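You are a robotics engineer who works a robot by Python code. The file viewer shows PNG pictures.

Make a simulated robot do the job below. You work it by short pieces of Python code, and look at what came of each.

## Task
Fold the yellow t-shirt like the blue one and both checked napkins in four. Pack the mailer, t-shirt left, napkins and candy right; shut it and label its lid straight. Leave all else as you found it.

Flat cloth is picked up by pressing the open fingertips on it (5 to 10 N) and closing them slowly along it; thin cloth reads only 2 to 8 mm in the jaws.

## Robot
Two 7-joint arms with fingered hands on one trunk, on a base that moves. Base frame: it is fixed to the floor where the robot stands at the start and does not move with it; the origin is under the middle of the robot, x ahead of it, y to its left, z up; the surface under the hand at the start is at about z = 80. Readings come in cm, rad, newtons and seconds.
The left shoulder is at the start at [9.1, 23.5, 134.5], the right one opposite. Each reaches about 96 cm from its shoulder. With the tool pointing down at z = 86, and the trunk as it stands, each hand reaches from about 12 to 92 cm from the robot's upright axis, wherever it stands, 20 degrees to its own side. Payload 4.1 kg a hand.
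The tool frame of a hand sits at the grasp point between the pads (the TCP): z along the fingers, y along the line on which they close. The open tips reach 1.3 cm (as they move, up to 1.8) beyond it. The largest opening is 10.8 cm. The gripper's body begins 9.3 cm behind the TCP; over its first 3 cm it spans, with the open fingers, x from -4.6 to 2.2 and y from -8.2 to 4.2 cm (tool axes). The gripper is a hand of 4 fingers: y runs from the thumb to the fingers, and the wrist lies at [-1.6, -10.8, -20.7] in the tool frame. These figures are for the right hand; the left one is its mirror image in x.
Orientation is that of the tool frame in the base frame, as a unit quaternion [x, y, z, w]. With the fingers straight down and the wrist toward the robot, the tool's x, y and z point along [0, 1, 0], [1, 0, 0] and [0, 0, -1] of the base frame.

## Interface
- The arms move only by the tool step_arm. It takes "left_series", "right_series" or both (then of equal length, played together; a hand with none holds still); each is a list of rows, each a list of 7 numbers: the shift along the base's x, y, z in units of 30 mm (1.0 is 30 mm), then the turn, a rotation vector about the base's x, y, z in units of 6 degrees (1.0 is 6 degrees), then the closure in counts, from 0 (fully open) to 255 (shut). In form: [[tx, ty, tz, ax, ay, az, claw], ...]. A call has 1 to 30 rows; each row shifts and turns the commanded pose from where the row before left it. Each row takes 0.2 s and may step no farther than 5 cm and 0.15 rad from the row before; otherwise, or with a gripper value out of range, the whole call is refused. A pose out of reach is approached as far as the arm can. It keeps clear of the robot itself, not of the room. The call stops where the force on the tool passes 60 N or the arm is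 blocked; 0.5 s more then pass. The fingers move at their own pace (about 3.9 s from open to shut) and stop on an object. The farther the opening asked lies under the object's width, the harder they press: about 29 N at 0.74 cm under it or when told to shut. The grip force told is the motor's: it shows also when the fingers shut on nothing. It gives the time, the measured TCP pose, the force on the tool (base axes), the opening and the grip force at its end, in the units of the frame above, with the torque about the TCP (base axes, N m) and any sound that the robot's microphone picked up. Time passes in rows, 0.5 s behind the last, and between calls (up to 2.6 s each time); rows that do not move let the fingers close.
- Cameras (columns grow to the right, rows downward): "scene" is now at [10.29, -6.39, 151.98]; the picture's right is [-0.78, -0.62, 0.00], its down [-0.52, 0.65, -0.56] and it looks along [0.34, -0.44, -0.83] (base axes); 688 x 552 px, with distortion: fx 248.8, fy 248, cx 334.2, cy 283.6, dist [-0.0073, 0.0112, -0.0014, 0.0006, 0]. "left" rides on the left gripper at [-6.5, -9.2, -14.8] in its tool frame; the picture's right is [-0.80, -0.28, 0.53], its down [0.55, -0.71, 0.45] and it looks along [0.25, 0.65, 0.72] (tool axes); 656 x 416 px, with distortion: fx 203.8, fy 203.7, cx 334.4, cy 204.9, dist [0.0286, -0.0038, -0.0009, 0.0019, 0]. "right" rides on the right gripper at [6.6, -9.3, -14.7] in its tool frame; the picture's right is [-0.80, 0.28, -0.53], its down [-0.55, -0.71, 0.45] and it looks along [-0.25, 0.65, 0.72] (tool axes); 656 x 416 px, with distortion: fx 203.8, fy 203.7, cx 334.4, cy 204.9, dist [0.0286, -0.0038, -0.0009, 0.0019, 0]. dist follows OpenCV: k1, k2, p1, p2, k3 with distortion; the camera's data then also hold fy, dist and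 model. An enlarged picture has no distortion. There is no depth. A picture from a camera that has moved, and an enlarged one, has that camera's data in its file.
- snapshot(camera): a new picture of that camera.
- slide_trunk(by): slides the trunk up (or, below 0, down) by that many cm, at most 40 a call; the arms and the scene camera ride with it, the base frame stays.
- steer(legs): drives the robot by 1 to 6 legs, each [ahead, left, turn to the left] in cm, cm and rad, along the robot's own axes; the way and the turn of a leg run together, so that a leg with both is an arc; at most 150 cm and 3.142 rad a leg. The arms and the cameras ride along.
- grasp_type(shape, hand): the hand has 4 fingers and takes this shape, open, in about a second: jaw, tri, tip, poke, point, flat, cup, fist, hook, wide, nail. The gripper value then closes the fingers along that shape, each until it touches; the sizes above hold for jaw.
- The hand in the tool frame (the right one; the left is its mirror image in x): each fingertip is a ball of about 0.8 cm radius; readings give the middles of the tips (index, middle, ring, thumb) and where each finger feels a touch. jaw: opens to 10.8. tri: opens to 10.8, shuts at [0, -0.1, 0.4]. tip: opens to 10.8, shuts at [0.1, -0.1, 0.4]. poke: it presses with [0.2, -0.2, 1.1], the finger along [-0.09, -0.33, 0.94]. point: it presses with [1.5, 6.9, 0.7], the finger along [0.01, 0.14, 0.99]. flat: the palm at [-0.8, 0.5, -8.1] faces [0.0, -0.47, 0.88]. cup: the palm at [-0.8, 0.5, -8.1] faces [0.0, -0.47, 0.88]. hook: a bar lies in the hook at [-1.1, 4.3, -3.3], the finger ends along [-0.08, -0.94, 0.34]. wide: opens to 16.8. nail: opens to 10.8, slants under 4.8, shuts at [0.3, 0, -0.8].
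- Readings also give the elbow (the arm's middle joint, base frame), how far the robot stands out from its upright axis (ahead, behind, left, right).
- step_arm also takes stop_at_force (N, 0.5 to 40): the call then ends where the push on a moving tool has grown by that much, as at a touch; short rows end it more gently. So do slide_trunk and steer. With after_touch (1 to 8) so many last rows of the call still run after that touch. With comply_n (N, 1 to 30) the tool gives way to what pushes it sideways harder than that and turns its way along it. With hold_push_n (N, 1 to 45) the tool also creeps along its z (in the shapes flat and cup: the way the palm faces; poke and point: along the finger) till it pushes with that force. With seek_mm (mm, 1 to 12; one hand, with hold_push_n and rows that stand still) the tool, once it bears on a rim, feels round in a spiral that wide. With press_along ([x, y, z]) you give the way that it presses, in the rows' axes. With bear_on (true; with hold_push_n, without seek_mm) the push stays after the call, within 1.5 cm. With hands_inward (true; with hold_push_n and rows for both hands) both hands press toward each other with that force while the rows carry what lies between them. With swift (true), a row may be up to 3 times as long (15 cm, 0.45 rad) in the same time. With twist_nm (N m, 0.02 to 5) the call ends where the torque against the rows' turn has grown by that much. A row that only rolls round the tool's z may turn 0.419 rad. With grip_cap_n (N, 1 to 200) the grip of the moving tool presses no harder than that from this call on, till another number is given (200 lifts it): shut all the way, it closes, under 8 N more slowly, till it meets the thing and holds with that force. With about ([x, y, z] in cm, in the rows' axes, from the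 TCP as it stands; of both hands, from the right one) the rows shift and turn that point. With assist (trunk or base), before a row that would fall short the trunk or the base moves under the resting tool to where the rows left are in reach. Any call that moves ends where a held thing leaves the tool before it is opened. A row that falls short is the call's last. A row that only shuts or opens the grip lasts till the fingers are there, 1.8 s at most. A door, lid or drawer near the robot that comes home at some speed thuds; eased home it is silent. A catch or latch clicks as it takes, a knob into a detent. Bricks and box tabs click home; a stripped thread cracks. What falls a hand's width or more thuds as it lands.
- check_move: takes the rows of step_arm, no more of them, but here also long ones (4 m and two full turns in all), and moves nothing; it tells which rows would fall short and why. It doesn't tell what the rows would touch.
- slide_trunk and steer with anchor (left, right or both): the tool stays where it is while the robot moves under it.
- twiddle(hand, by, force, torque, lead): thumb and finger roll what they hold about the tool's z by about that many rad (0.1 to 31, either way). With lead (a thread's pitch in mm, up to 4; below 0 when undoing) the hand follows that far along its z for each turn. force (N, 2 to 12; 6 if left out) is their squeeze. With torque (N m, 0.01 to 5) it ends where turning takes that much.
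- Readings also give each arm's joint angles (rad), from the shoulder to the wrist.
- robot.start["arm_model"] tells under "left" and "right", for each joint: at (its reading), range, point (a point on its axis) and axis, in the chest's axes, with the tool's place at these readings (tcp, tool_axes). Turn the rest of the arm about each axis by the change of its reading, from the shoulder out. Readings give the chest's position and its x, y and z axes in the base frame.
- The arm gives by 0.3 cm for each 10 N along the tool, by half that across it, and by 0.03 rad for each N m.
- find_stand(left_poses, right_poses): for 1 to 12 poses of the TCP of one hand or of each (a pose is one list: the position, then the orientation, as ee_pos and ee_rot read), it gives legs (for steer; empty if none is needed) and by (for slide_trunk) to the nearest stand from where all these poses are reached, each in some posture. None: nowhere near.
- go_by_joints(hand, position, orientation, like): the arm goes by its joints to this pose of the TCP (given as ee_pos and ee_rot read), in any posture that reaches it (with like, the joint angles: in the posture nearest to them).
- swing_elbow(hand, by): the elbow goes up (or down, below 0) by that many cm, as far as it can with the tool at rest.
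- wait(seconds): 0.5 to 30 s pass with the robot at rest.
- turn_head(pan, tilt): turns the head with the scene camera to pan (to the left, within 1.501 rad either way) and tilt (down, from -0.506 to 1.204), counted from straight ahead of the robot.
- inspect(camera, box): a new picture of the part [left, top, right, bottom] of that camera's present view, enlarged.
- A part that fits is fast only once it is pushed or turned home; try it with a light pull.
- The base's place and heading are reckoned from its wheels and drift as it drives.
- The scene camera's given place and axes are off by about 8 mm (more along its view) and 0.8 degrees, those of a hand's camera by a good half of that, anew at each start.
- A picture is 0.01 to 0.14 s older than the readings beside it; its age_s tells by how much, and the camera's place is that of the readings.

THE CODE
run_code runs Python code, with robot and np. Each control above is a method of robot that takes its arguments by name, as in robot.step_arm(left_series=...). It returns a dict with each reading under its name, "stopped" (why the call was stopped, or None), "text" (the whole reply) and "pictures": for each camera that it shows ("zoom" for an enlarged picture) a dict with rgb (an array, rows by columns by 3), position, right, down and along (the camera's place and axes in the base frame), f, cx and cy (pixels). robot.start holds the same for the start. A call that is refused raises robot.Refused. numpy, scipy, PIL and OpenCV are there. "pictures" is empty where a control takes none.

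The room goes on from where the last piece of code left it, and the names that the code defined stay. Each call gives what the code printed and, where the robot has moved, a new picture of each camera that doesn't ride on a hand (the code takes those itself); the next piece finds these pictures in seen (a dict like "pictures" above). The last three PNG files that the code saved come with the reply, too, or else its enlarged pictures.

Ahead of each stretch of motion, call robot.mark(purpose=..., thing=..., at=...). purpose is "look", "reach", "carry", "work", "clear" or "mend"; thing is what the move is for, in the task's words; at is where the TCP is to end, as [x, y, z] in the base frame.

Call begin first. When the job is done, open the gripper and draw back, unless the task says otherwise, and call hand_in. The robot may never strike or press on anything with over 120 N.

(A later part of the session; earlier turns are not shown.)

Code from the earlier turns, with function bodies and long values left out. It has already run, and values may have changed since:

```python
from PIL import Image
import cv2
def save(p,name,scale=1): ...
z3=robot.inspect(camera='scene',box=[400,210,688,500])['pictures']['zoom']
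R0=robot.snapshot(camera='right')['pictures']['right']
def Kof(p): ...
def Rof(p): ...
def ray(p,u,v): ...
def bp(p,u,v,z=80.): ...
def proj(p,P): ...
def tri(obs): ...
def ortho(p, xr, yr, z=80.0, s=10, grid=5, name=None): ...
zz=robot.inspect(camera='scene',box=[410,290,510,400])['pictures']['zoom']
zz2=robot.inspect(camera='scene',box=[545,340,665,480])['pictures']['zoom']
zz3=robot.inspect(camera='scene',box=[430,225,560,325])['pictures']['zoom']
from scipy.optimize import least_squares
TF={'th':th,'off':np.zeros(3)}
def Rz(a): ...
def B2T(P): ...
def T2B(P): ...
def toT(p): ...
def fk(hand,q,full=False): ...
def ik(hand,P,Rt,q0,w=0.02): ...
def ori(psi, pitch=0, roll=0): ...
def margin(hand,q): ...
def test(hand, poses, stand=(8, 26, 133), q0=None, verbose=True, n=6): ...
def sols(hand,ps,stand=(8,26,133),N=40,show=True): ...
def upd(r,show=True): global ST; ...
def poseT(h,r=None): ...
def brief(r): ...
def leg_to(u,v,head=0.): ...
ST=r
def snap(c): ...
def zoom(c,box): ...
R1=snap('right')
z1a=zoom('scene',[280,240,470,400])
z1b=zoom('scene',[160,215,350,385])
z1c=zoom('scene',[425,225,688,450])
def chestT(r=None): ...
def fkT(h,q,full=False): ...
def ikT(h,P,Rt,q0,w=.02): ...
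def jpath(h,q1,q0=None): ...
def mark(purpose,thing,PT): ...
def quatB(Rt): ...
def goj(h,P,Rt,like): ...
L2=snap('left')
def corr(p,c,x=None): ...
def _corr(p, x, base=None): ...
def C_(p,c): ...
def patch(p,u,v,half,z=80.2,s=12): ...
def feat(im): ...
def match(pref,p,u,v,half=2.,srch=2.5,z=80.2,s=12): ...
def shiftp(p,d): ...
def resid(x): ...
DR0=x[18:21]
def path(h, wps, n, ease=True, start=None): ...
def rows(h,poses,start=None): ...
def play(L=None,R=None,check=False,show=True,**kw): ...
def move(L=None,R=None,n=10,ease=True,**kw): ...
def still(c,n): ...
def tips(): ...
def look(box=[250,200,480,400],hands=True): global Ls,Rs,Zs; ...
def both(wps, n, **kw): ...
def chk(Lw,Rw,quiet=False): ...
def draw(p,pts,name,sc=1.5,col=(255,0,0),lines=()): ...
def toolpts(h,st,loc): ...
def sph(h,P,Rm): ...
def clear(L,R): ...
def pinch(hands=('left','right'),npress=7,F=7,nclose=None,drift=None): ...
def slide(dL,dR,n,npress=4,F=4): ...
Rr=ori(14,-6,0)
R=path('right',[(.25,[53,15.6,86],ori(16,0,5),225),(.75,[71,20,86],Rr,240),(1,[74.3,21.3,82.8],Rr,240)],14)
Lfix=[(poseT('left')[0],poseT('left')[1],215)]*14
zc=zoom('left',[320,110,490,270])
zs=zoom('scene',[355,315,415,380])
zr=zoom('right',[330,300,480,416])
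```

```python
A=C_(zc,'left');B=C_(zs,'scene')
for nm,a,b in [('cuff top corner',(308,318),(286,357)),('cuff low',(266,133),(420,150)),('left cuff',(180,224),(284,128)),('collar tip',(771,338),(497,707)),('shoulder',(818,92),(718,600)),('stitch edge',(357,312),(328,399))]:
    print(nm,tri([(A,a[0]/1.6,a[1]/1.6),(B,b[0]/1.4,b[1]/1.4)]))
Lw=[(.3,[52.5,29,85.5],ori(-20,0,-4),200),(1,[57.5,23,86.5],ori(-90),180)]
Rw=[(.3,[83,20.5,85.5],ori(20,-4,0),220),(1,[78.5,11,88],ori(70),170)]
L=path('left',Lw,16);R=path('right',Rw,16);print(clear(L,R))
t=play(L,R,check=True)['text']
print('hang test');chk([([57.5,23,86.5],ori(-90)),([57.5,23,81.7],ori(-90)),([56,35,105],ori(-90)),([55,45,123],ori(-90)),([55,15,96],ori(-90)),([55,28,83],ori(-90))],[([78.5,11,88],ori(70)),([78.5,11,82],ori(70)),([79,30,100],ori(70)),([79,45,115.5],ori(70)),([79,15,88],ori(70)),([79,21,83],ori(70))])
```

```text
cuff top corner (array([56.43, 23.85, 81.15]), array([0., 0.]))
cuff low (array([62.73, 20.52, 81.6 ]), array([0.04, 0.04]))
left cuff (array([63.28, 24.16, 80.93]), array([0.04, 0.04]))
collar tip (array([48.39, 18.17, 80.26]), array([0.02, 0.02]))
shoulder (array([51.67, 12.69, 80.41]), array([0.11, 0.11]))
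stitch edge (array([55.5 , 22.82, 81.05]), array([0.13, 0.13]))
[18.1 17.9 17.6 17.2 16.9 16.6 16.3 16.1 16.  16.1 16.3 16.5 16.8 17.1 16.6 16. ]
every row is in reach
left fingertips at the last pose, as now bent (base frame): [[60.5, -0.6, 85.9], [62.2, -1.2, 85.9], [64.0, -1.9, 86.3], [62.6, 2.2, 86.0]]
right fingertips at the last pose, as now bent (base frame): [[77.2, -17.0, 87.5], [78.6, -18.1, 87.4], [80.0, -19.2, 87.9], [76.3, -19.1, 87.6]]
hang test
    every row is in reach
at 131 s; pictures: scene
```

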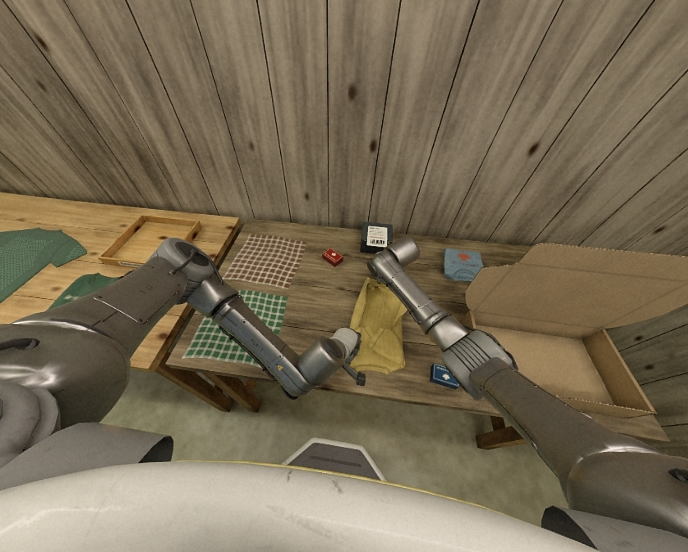

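```python
def C0(p,c): return shiftp(C_(p,c),DR0)
a=C_(z1c,'scene');b=C0(zz3,'scene');c_=C0(z3,'scene');r1=C_(R1,'right');l2=C_(L2,'left');d=C0(zz,'scene');e=C0(zz2,'scene');r0=C0(R0,'right')
k=1/1.5
BX={}
def T_(nm,obs):
    X,res=tri(obs);BX[nm]=X;print(nm,X,res)
T_('flap corner low',[(a,222*k,247*k),(b,95,298)])
T_('flap corner top',[(a,279*k,166*k),(b,166,175)])
T_('lid TL',[(a,403*k,149*k),(b,331,179)])
T_('lid TR',[(a,993*k,208*k),(c_,666,208),(r1,833*k,246*k),(r0,835*k,278*k)])
T_('hinge L outer',[(a,235*k,321*k),(b,122,432),(r1,367*k,166*k),(l2,484*k,151*k)])
T_('FL top outer',[(a,298*k,596*k),(d,216,374),(r1,148*k,321*k),(l2,621*k,34*k)])
T_('FL bottom',[(a,253*k,621*k),(d,175,419),(l2,631*k,85*k)])
T_('BL bottom',[(a,202*k,362*k),(l2,506*k,186*k)])
T_('FR top outer',[(a,892*k,678*k),(e,355,432),(r1,616*k,553*k),(l2,529*k,6*k)])
T_('hinge R',[(a,716*k,377*k),(e,324,92)])
T_('inner BL floor',[(a,260*k,371*k),(d,303,147),(r1,363*k,217*k),(r0,337*k,182*k)])
T_('inner BR floor',[(a,655*k,455*k),(e,231,124)])
pts=np.array([BX[n] for n in BX]);print(list(BX))
draw(l2,pts,'a.png');draw(C_(seen['scene'],'scene'),pts,'b.png')
```

```text
flap corner low [68.61 -1.23 96.7 ] [0.05 0.05]
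flap corner top [ 68.73  -1.22 106.09] [0.01 0.01]
lid TL [ 68.16  -7.37 109.41] [0.02 0.02]
lid TR [ 67.86 -42.26 109.55] [0.15 0.2  0.05 0.1 ]
hinge L outer [68.83 -6.19 87.09] [0.22 0.2  0.37 0.52]
FL top outer [46.29 -6.16 87.03] [0.17 0.19 0.38 0.36]
FL bottom [46.42 -6.4  79.89] [0.15 0.17 0.32]
BL bottom [69.33 -6.84 79.68] [0.44 0.44]
FR top outer [ 45.97 -44.23  87.01] [0.12 0.06 0.19 0.18]
hinge R [ 68.53 -44.29  87.11] [0.05 0.05]
inner BL floor [66.1  -8.63 83.24] [0.83 0.65 0.71 0.66]
inner BR floor [ 62.5  -38.52  85.81] [1.06 1.06]
['flap corner low', 'flap corner top', 'lid TL', 'lid TR', 'hinge L outer', 'FL top outer', 'FL bottom', 'BL bottom', 'FR top outer', 'hinge R', 'inner BL floor', 'inner BR floor']
at 131 s; pictures: a.png, b.png
```

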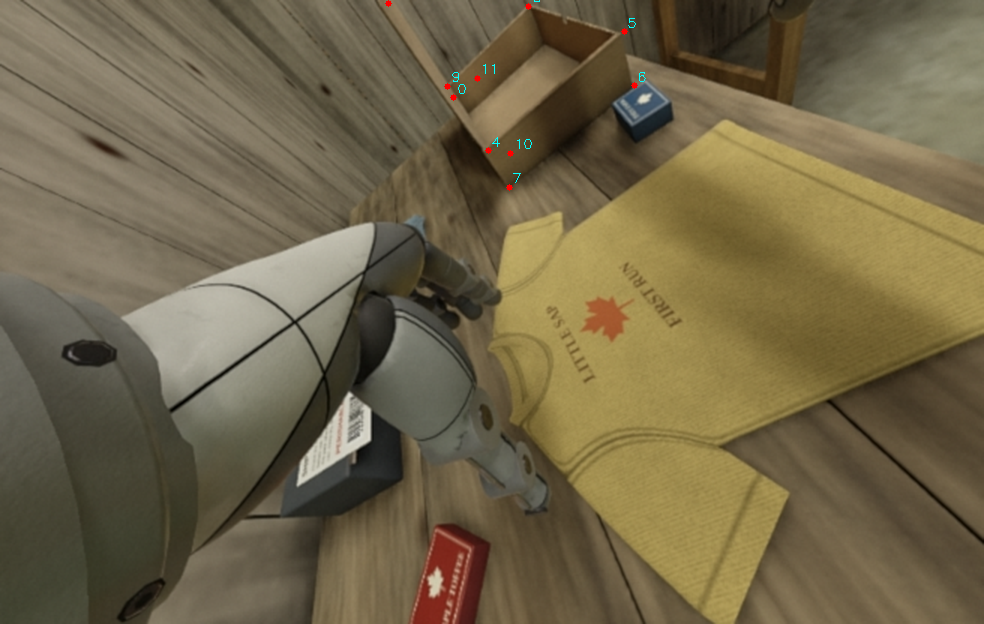

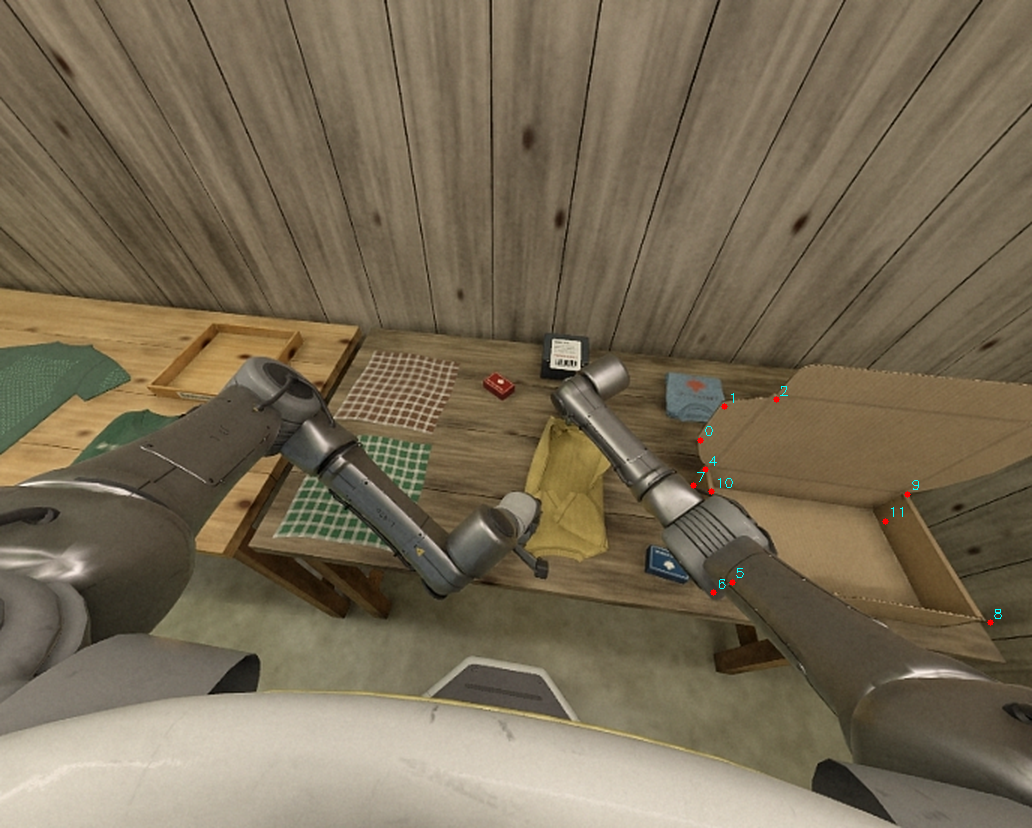

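```python
Lw=[(.15,[52.3,29.5,85.5],ori(-17,0,-4),205),(.45,[58,40,91],ori(-35),185),(.75,[71,33,92],ori(-60),170),(1,[74,17.5,91],ori(-70),165)]
Rw=[(.15,[82.5,21,85.5],ori(14,-4,0),230),(.45,[66,17,90],ori(15),200),(.75,[54,17,90],ori(15),185),(1,[52.5,26,88],ori(15),180)]
L=path('left',Lw,28,ease=False);R=path('right',Rw,28,ease=False);print(clear(L,R))
t=play(L,R,check=True)['text']
if t.startswith('every') and clear(L,R).min()>1:
    mark('mend','yellow t-shirt',[78,11.5,91])
    play(L,R)
    r=upd(robot.steer(legs=[leg_to(13.5,23.7)]))
    look([250,240,450,420])
```

```text
[18.  17.7 17.3 16.8 16.1 14.9 13.6 12.6 12.5 13.1 14.3 15.4 16.  16.  15.1 14.3 14.2 14.6 15.2 15.8 16.1 15.9 15.6 15.4 13.5 11.7 10.5 10.1]
every row is in reach
left fingertips at the last pose, as now bent (base frame): [[74.4, -12.1, 90.4], [76.2, -12.1, 90.4], [78.1, -12.2, 90.8], [75.4, -8.8, 90.5]]
right fingertips at the last pose, as now bent (base frame): [[59.4, 5.9, 87.5], [59.3, 4.1, 87.4], [59.2, 2.3, 87.9], [57.1, 5.3, 87.6]]
t 137.1 stopped: None | robot [19.64, 24.23, -0.383] chest z 133.02
  left T [74.1  17.44 90.8 ] y [ 0.35 -0.94 -0.  ] z [-0.01 -0.   -1.  ] F [-0.12  0.6   1.9 ] open 3.59 grip 0.0 
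      q [ 1.6   0.29 -2.26  1.3   0.41  0.07  1.49] elbow [ 57.  50. 134.]
  right T [52.49 25.99 87.98] y [ 0.97  0.26 -0.  ] z [-0.  0. -1.] F [0.57 1.29 0.  ] open 3.07 grip 0.1 
      q [ 0.07  0.24 -0.92  2.16 -0.22 -1.5   0.69] elbow [21. -1. 96.]
  * left joints allow a turn about the tool's z of: [0.873, -2.443]
  * right joints allow a turn about the tool's z of: [0.873, -2.094]
t 138.7 stopped: None | robot [21.06, 17.19, -0.367] chest z 133.02
  left T [78.2  12.22 90.77] y [ 0.36 -0.93 -0.  ] z [-0.01 -0.   -1.  ] F [-0.46  0.9   0.8 ] open 3.59 grip 0.0 
      q [ 1.6   0.29 -2.26  1.3   0.41  0.07  1.49] elbow [ 61.  45. 134.]
  right T [56.46 20.41 87.97] y [0.96 0.27 0.  ] z [ 0.  0. -1.] F [ 0.35 -0.08  0.9 ] open 3.07 grip 0.0 
      q [ 0.07  0.24 -0.93  2.16 -0.22 -1.51  0.69] elbow [25. -7. 96.]
at 139 s; pictures: scene, l.png, r.png, s.png
```

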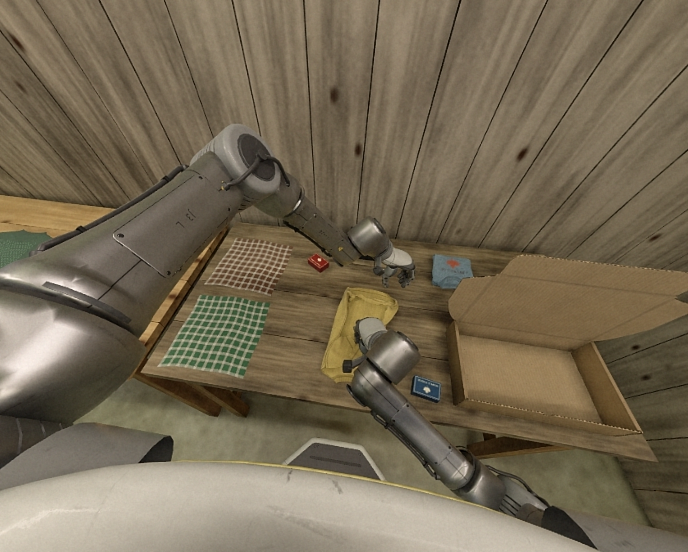

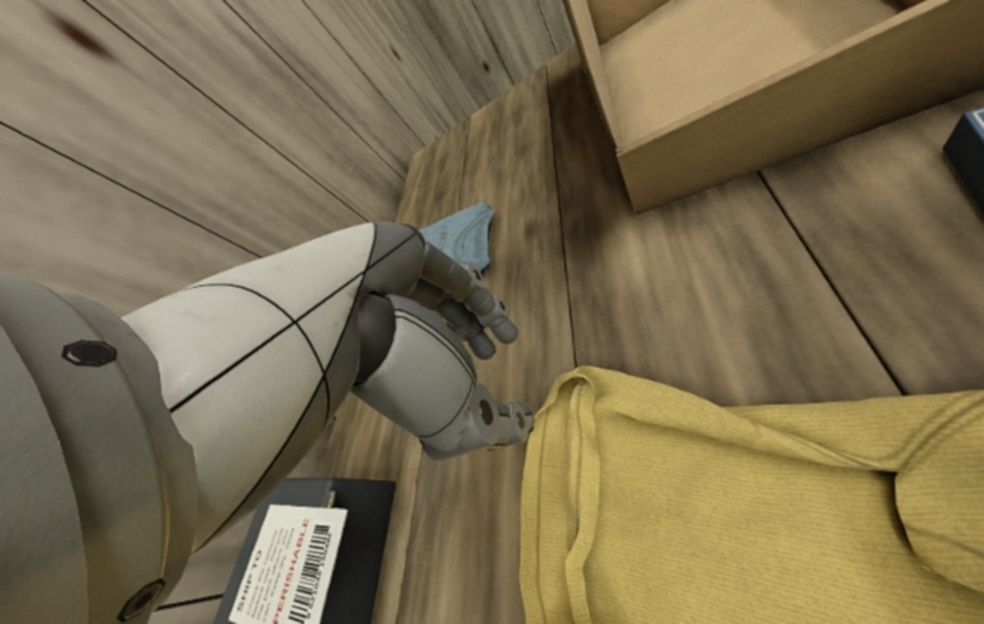

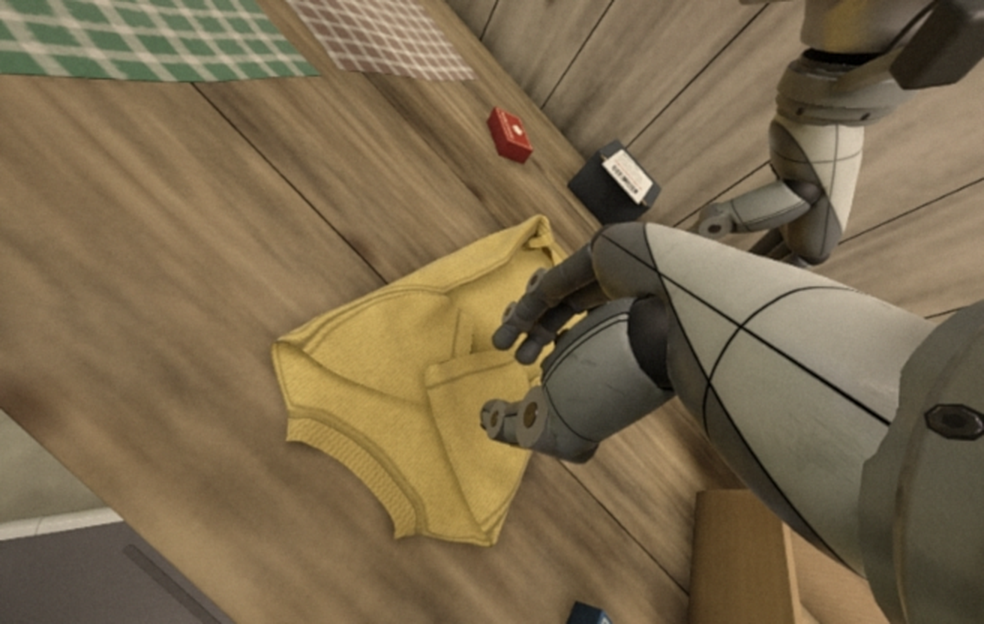

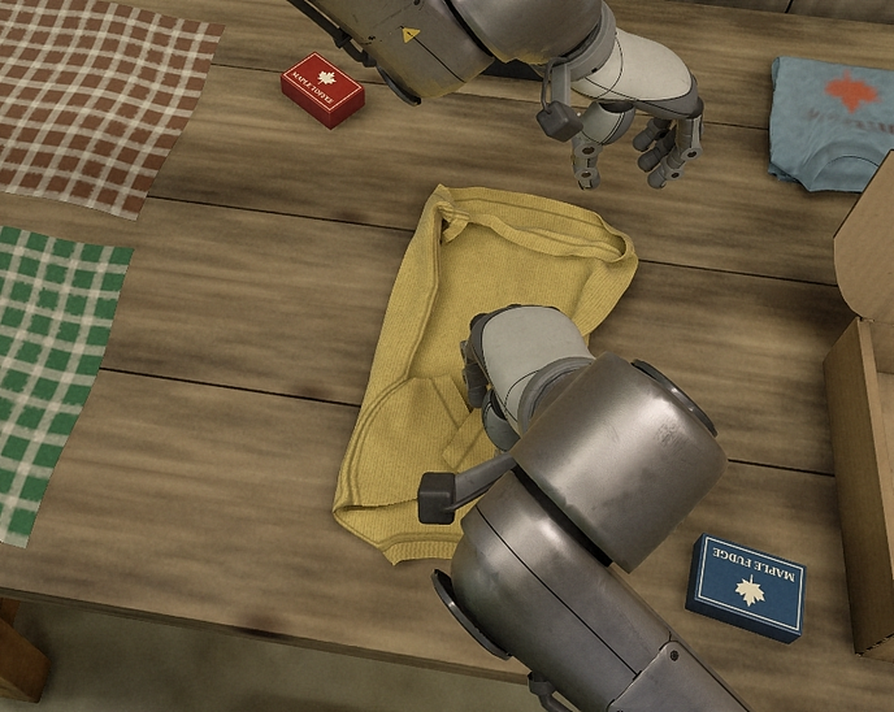

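```python
REFS=[C_(z1a,'scene'),C_(z1b,'scene'),C_(z1c,'scene')]
def register(pics,apply=True,srch=2.,thr=.75,add=False):
    src=[];dst=[];sc=[]
    for p in pics:
        pt=C_(p,'scene');H,W=p['rgb'].shape[:2]
        for u in np.arange(46,108,6.):
            for v in np.arange(-44,82,6.):
                cs=[[u+a,v+b,80.15] for a in(-5,5) for b in(-5,5)]
                uv=proj(pt,cs)
                if uv.min()<0 or uv[:,0].max()>W or uv[:,1].max()>H: continue
                best=None
                for rf in REFS:
                    uv=proj(rf,cs);h_,w_=rf['rgb'].shape[:2]
                    if uv.min()<0 or uv[:,0].max()>w_ or uv[:,1].max()>h_: continue
                    m=match(rf,pt,u,v,half=3.5,srch=srch,z=80.15,s=8)
                    if m and m[1]>thr and (best is None or m[1]>best[1]): best=m
                if best: src.append(best[0][:2]);dst.append([u,v]);sc.append(best[1])
    src=np.array(src);dst=np.array(dst);c=src.mean(0)
    f=lambda x:(((src-c)@Rz(x[2])[:2,:2].T+c+x[:2])-dst).ravel()
    x0=np.r_[np.median(dst-src,0),0]
    s=least_squares(f,x0,loss='cauchy',f_scale=.1);x=s.x;e=np.linalg.norm(s.fun.reshape(-1,2),axis=1)
    print('matches',len(src),'inliers',(e<.2).sum(),'shift',x[:2],'turn deg %.2f'%np.degrees(x[2]),'centre',c)
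    if apply:
        c3=np.r_[c,0];TF['off']=Rz(x[2])@(TF['off']-c3)+c3+np.r_[x[:2],0];TF['th']-=x[2]
    if add: REFS.extend([C_(p,'scene') for p in pics])
register([Zs,zoom('scene',[140,220,330,390]),zoom('scene',[420,220,688,470])])
brief(ST)
ortho(C_(Zs,'scene'),(44,88),(4,40),z=80.9,s=20,grid=2,name='o1.png')
zl=zoom('left',[320,220,500,400]);zs=zoom('scene',[335,275,410,330]);save(zl,'l.png',1.4);save(zs,'s.png',1.3)
```

```text
matches 155 inliers 109 shift [-0.03 -0.06] turn deg -0.09 centre [76.32 25.71]
t 138.7 stopped: None | robot [21.06, 17.19, -0.367] chest z 133.02
  left T [78.16 12.15 90.77] y [ 0.36 -0.93 -0.  ] z [-0.01 -0.   -1.  ] F [-0.45  0.9   0.8 ] open 3.59 grip 0.0 
      q [ 1.6   0.29 -2.26  1.3   0.41  0.07  1.49] elbow [ 61.  45. 134.]
  right T [56.43 20.38 87.97] y [0.96 0.27 0.  ] z [ 0.  0. -1.] F [ 0.35 -0.08  0.9 ] open 3.07 grip 0.0 
      q [ 0.07  0.24 -0.93  2.16 -0.22 -1.51  0.69] elbow [25. -7. 96.]
at 139 s; pictures: o1.png, l.png, s.png
```

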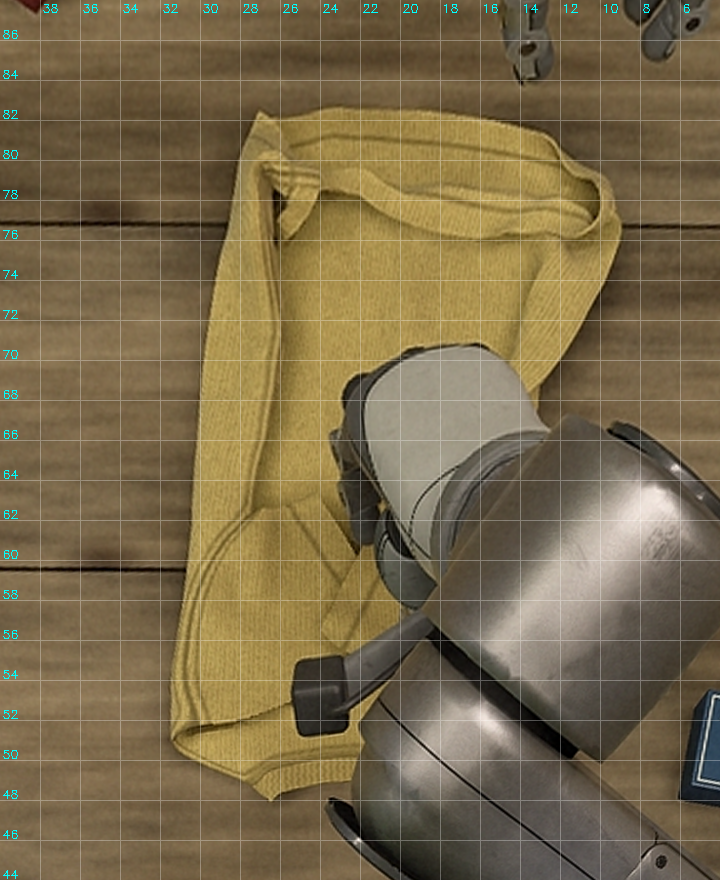

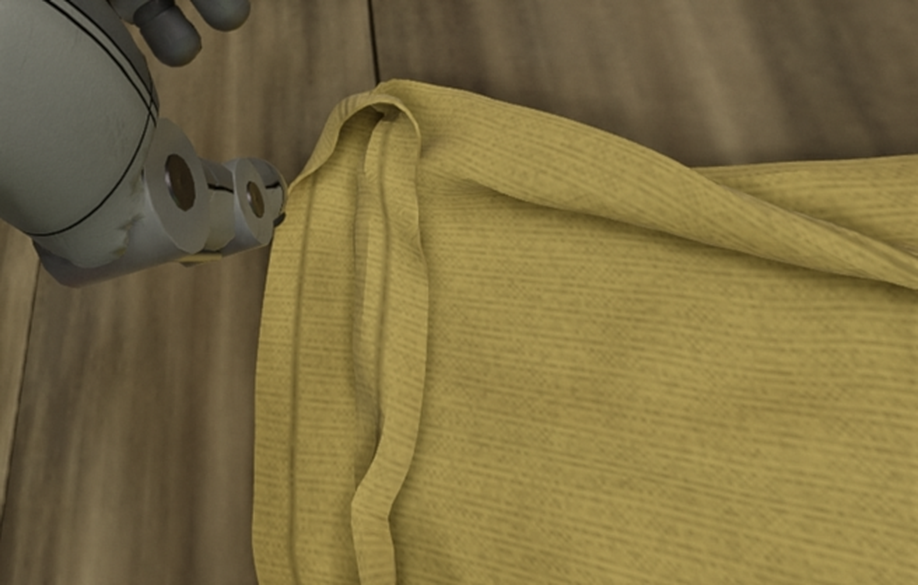

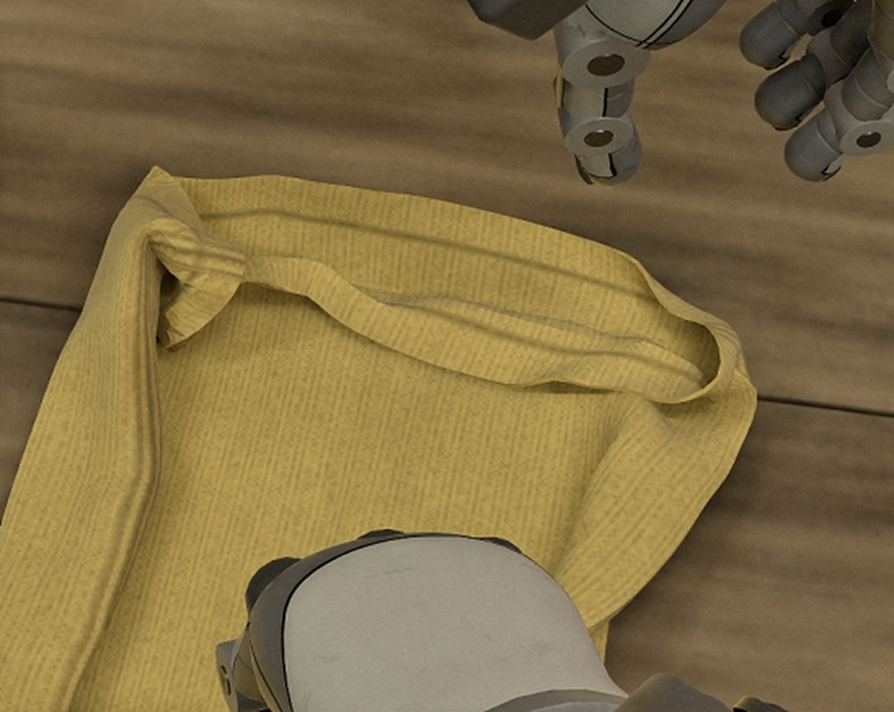

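```python
A=C_(zs,'scene');B=C_(zl,'left')
def epi(A,uvs,B,name,zs_=np.arange(80,85.1,.5),sc=1.4):
    im=np.array(Image.fromarray(B['rgb']).resize((int(B['rgb'].shape[1]*sc),int(B['rgb'].shape[0]*sc)),Image.LANCZOS))
    cols=[(255,0,0),(0,0,255),(0,160,0),(255,0,255),(0,255,255)]
    for i,uv in enumerate(uvs):
        for z in zs_:
            a,b=(proj(B,bp(A,*uv,z))[0]+.5)*sc-.5
            cv2.circle(im,(int(a),int(b)),2,cols[i%5],-1)
            if abs(z-round(z))<.01: cv2.putText(im,'%d'%z,(int(a)+4,int(b)+4),0,.35,cols[i%5],1)
    Image.fromarray(im).save(name)
zl=zoom('left',[350,230,430,290]);B=C_(zl,'left')
uvs=[(720/1.3,360/1.3),(680/1.3,402/1.3),(660/1.3,292/1.3),(755/1.3,400/1.3)]
epi(A,uvs,B,'l.png')
for uv in uvs: print([bp(A,*uv,z)[:2] for z in(81,82,83,84)])
```

```text
[array([77.69,  9.96]), array([76.98, 10.16]), array([76.27, 10.37]), array([75.56, 10.57])]
[array([76.05, 11.1 ]), array([75.36, 11.29]), array([74.68, 11.48]), array([73.99, 11.67])]
[array([79.87, 11.7 ]), array([79.13, 11.88]), array([78.39, 12.06]), array([77.65, 12.24])]
[array([76.45,  8.96]), array([75.76,  9.18]), array([75.06,  9.4 ]), array([74.37,  9.62])]
at 139 s; pictures: l.png
```

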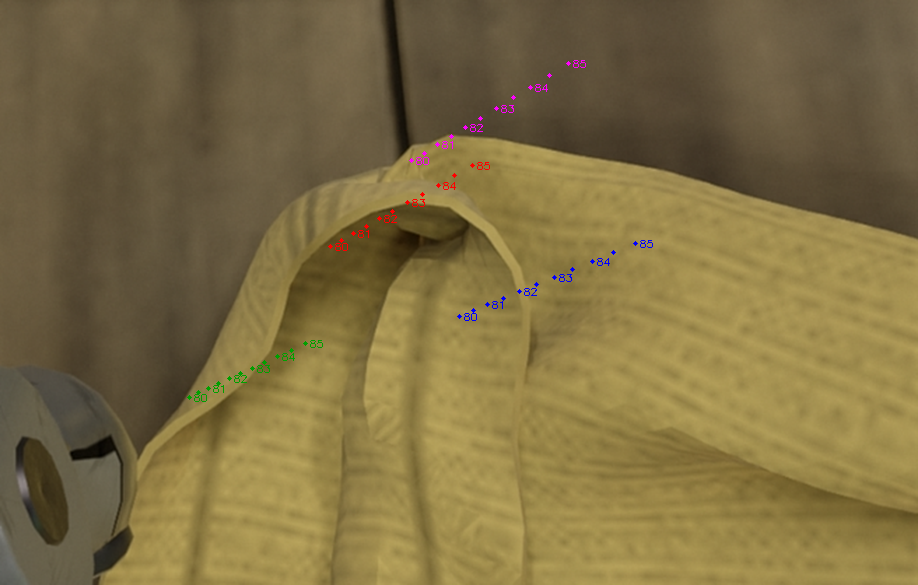

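```python
Lw=[(.55,[77.2,10.7,85.8],ori(-60),218),(1,[77.1,10.7,82.2],ori(-60),218)]
Rw=[(.55,[56.0,21.3,84.5],ori(5),180),(1,[55.9,21.3,81.8],ori(5),180)]
L=path('left',Lw,10);R=path('right',Rw,10);print(clear(L,R))
t=play(L,R,check=True)['text']
if t.startswith('every') and clear(L,R).min()>1:
    mark('mend','yellow t-shirt',[77.1,10.7,82.2])
    play(L,R)
    save(zoom('left',[280,170,420,310]),'l.png',1.3);save(zoom('right',[260,170,410,320]),'r.png',1.3)
```

```text
[10.   9.7  9.4  9.1  9.   8.8  8.7  8.6  8.6  8.5]
every row is in reach
left fingertips at the last pose, as now bent (base frame): [[75.3, -20.6, 81.9], [77.2, -20.2, 81.8], [79.0, -20.0, 82.2], [75.6, -15.1, 81.9]]
right fingertips at the last pose, as now bent (base frame): [[62.4, -0.1, 81.4], [61.8, -1.9, 81.4], [61.4, -3.7, 81.8], [57.6, 0.2, 81.5]]
t 141.2 stopped: None | robot [21.06, 17.21, -0.367] chest z 133.0
  left T [77.06 10.77 82.28] y [ 0.5  -0.87 -0.  ] z [ 0.  0. -1.] F [0.11 0.26 0.7 ] open 1.51 grip 0.0 
      q [ 1.4   0.2  -2.2   1.17  0.41 -0.1   1.49] elbow [ 60.  43. 125.]
  right T [55.87 21.38 81.87] y [1.   0.09 0.  ] z [ 0.  0. -1.] F [0.18 1.46 1.3 ] open 3.07 grip 0.0 
      q [ 0.02  0.22 -0.99  1.97 -0.38 -1.41  0.93] elbow [23. -6. 95.]
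  * left joints allow a turn about the tool's z of: [0.698, -1.92]
  * right joints allow a turn about the tool's z of: [0.698, -1.92]
at 141 s; pictures: scene, l.png, r.png
```

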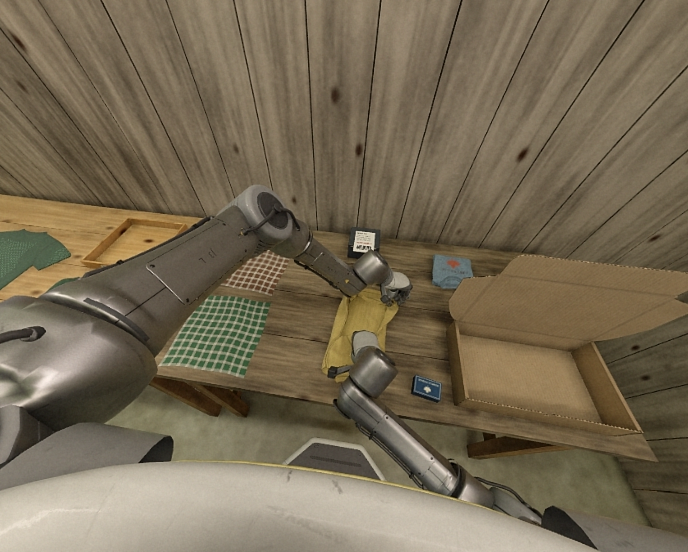

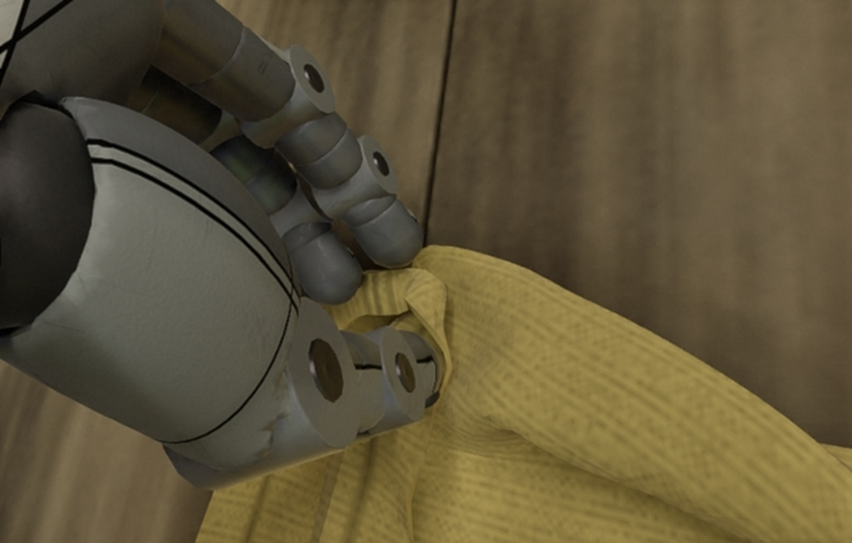

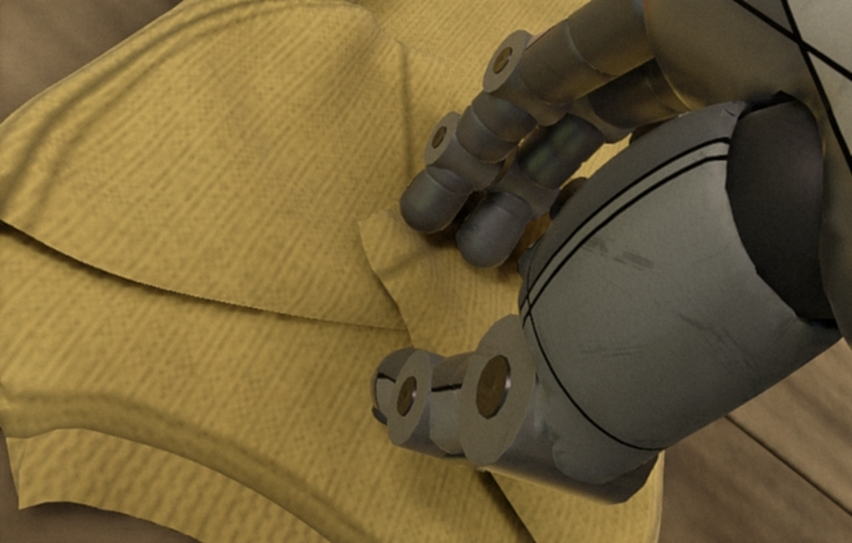

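```python
mark('mend','yellow t-shirt',[77.5,11.5,86.5])
Lr=still((218,255),9)+still(255,3);Rr_=still((180,255),9)+still(255,3)
Lr[0][2]=-.2/3;Rr_[0][2]=-.17/3
play(Lr,Rr_);tips()
move(L=[(1,[77.5,11.8,86],ori(-62),255)],R=[(1,[55.9,20.3,87],ori(8),255)],n=7)
look([280,250,450,410])
```

```text
t 144.3 stopped: stopped in row 11 (left hand): the held thing left the tool; the commanded pose is now the measured one | robot [21.06, 17.21, -0.367] chest z 132.99
  left T [77.09 10.78 82.02] y [ 0.5  -0.87 -0.  ] z [ 0.  0. -1.] F [-0.04  0.09  0.3 ] open 0.0 grip 29.0 
      q [ 1.4   0.19 -2.2   1.16  0.41 -0.1   1.49] elbow [ 59.  43. 125.]
  right T [55.86 21.4  81.83] y [ 1.    0.09 -0.  ] z [-0.  0. -1.] F [-0.41  1.88  2.4 ] open 0.31 grip 28.6 
      q [ 0.02  0.22 -0.99  1.97 -0.38 -1.41  0.93] elbow [23. -6. 95.]
  * left joints allow a turn about the tool's z of: [0.698, -1.92]
  * right joints allow a turn about the tool's z of: [0.698, -1.92]
  * stopped in row 11 (left hand): the held thing left the tool; the commanded pose is now the measured one
left 0.0 [[-0.95, 0.72, 0.56], [1.01, 0.22, 0.43], [2.79, 0.03, 0.16], [-0.22, -0.09, 0.19]]
right 0.31 [[0.69, 1.07, 0.48], [-1.07, 0.77, 0.25], [-2.8, 0.43, 0.12], [0.31, 0.07, -0.14]]
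t 146.3 stopped: None | robot [21.06, 17.21, -0.367] chest z 132.99
  left T [77.53 11.81 86.06] y [ 0.47 -0.88 -0.  ] z [ 0.  0. -1.] F [-1.34  0.98 -1.4 ] open 0.0 grip 2.9 
      q [ 1.49  0.26 -2.21  1.27  0.42 -0.09  1.49] elbow [ 60.  45. 129.]
  right T [55.93 20.25 86.96] y [ 0.99  0.13 -0.  ] z [-0.  0. -1.] F [ 1.09  1.06 -0.7 ] open 0.16 grip 29.3 
      q [ 0.05  0.23 -0.96  2.12 -0.31 -1.53  0.83] elbow [25. -6. 95.]
  * left joints allow a turn about the tool's z of: [0.873, -2.094]
  * right joints allow a turn about the tool's z of: [0.873, -2.094]
at 147 s; pictures: scene, l.png, r.png, s.png
```

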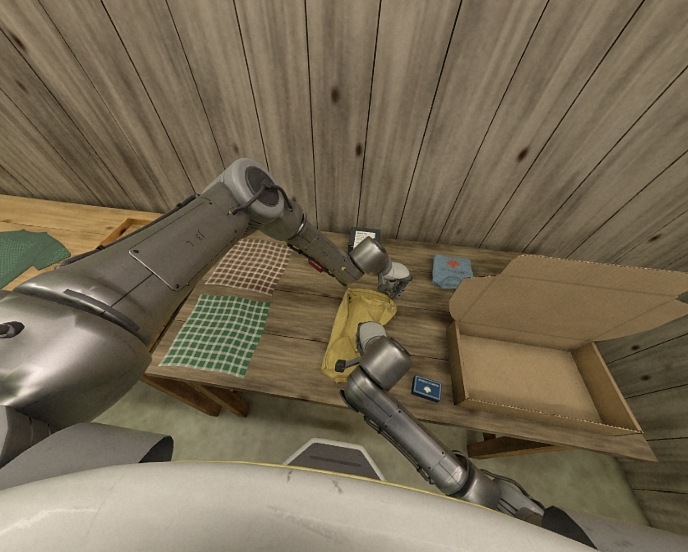

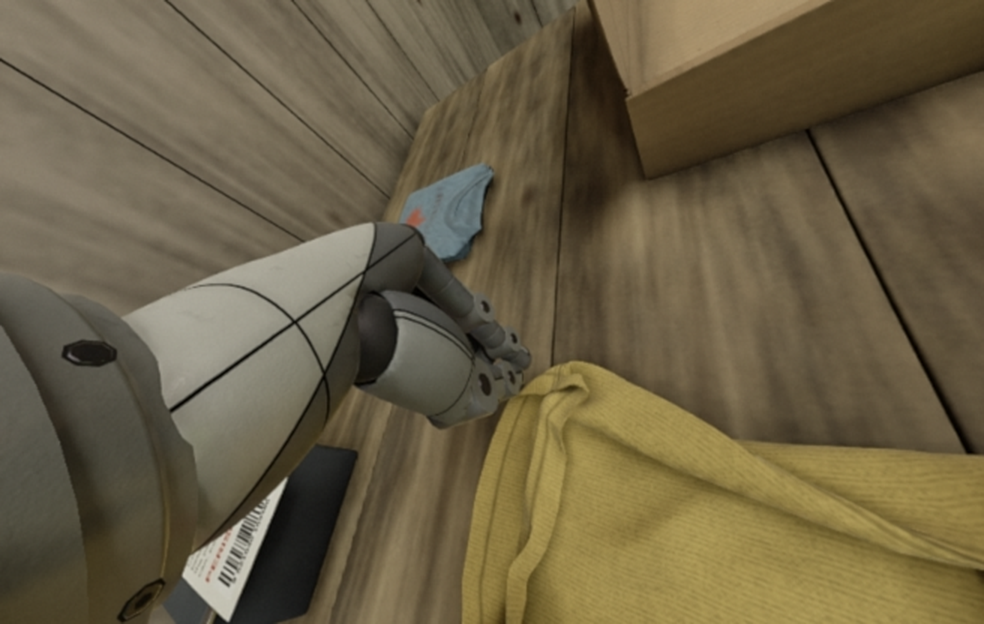

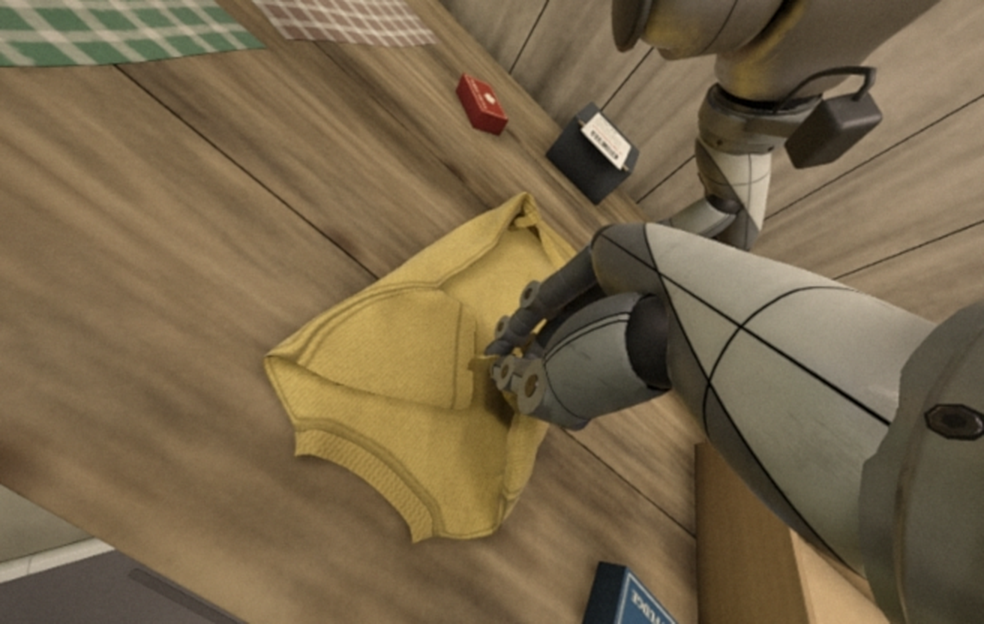

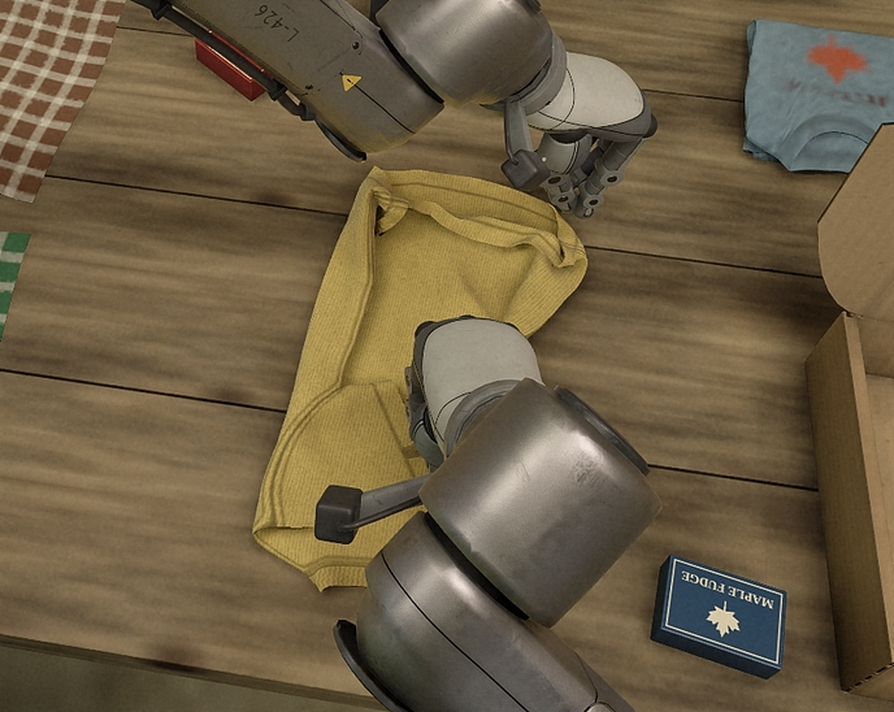

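```python
ortho(C_(Zs,'scene'),(66,88),(4,32),z=81.2,s=25,grid=2,name='o1.png')
ortho(C_(Ls,'left'),(66,88),(4,32),z=81.2,s=25,grid=2,name='o2.png')
save(zoom('left',[330,225,430,305]),'l.png',1.3)
```

```text
at 147 s; pictures: o1.png, o2.png, l.png
```

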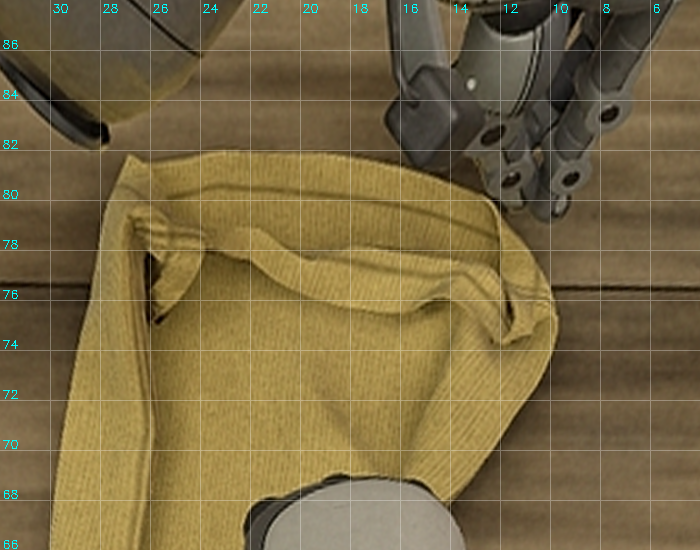

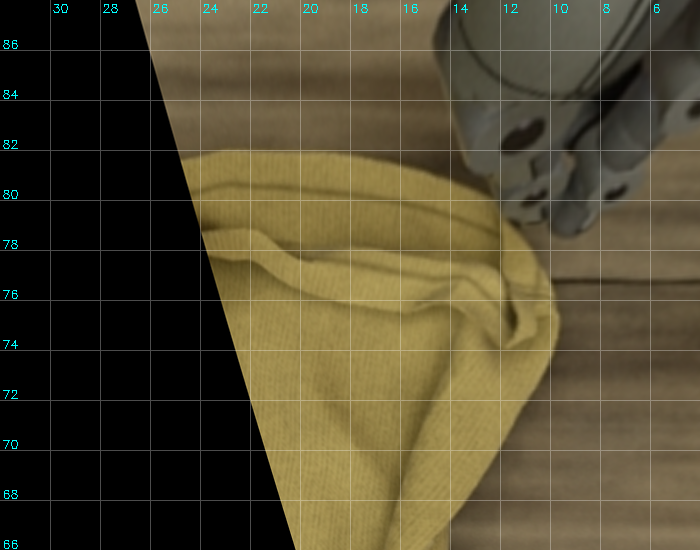

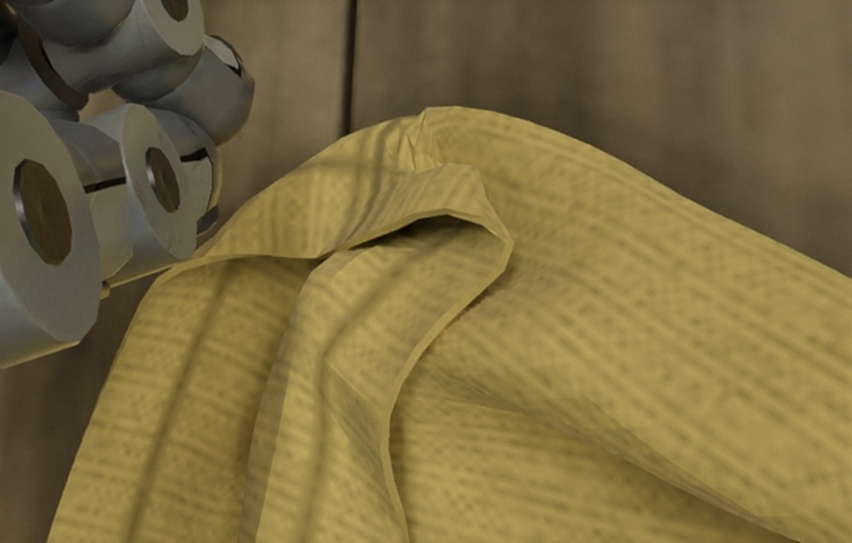

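```python
mark('mend','yellow t-shirt',[76.8,11.1,81.5])
move(L=[(.6,[76.9,11.2,84.3],ori(-65),178),(1,[76.8,11.1,82.6],ori(-65),178)],n=7)
pinch(('left',),npress=6,F=6);tips()
if ST['left_opening']>0.15:
    move(L=[(1,[77.5,12,87],ori(-68),255)],n=6)
look([280,250,450,410])
```

```text
t 148.4 stopped: None | robot [21.06, 17.21, -0.367] chest z 132.99
  left T [76.8  11.11 82.52] y [ 0.42 -0.91 -0.  ] z [-0. -0. -1.] F [-0.7   0.16 -0.1 ] open 3.12 grip 0.1 
      q [ 1.41  0.21 -2.21  1.17  0.41 -0.03  1.44] elbow [ 60.  44. 125.]
  right T [55.93 20.26 86.94] y [ 0.99  0.13 -0.  ] z [-0. -0. -1.] F [ 1.2   1.32 -0.7 ] open 0.16 grip 28.9 
      q [ 0.05  0.23 -0.96  2.12 -0.31 -1.53  0.83] elbow [25. -6. 95.]
  * left joints allow a turn about the tool's z of: [0.698, -0.873]
t 154.0 stopped: None | robot [21.05, 17.21, -0.367] chest z 133.0
  left T [76.9  11.09 81.29] y [ 0.43 -0.91  0.01] z [ 0.   -0.01 -1.  ] F [1.45 0.13 7.6 ] open 0.08 grip 29.0 
      q [ 1.38  0.19 -2.21  1.12  0.41 -0.01  1.42] elbow [ 59.  44. 124.]
  right T [55.87 20.27 86.95] y [ 0.99  0.13 -0.  ] z [-0. -0. -1.] F [ 1.31  0.5  -0.7 ] open 0.16 grip 29.1 
      q [ 0.05  0.23 -0.96  2.12 -0.31 -1.53  0.83] elbow [25. -6. 95.]
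  * left_touch: [[-0.94, 1.13, 1.38], -, -, -]
  * left joints allow a turn about the tool's z of: [0.698, -0.698]
left 0.08 [[-1.24, 0.88, 0.39], [1.02, 0.58, 0.36], [2.77, 0.26, 0.01], [-0.31, 0.33, -0.16]]
right 0.16 [[0.97, 1.06, 0.53], [-1.07, 0.77, 0.25], [-2.84, 0.31, -0.02], [0.31, 0.07, -0.14]]
at 154 s; pictures: scene, l.png, r.png, s.png
```

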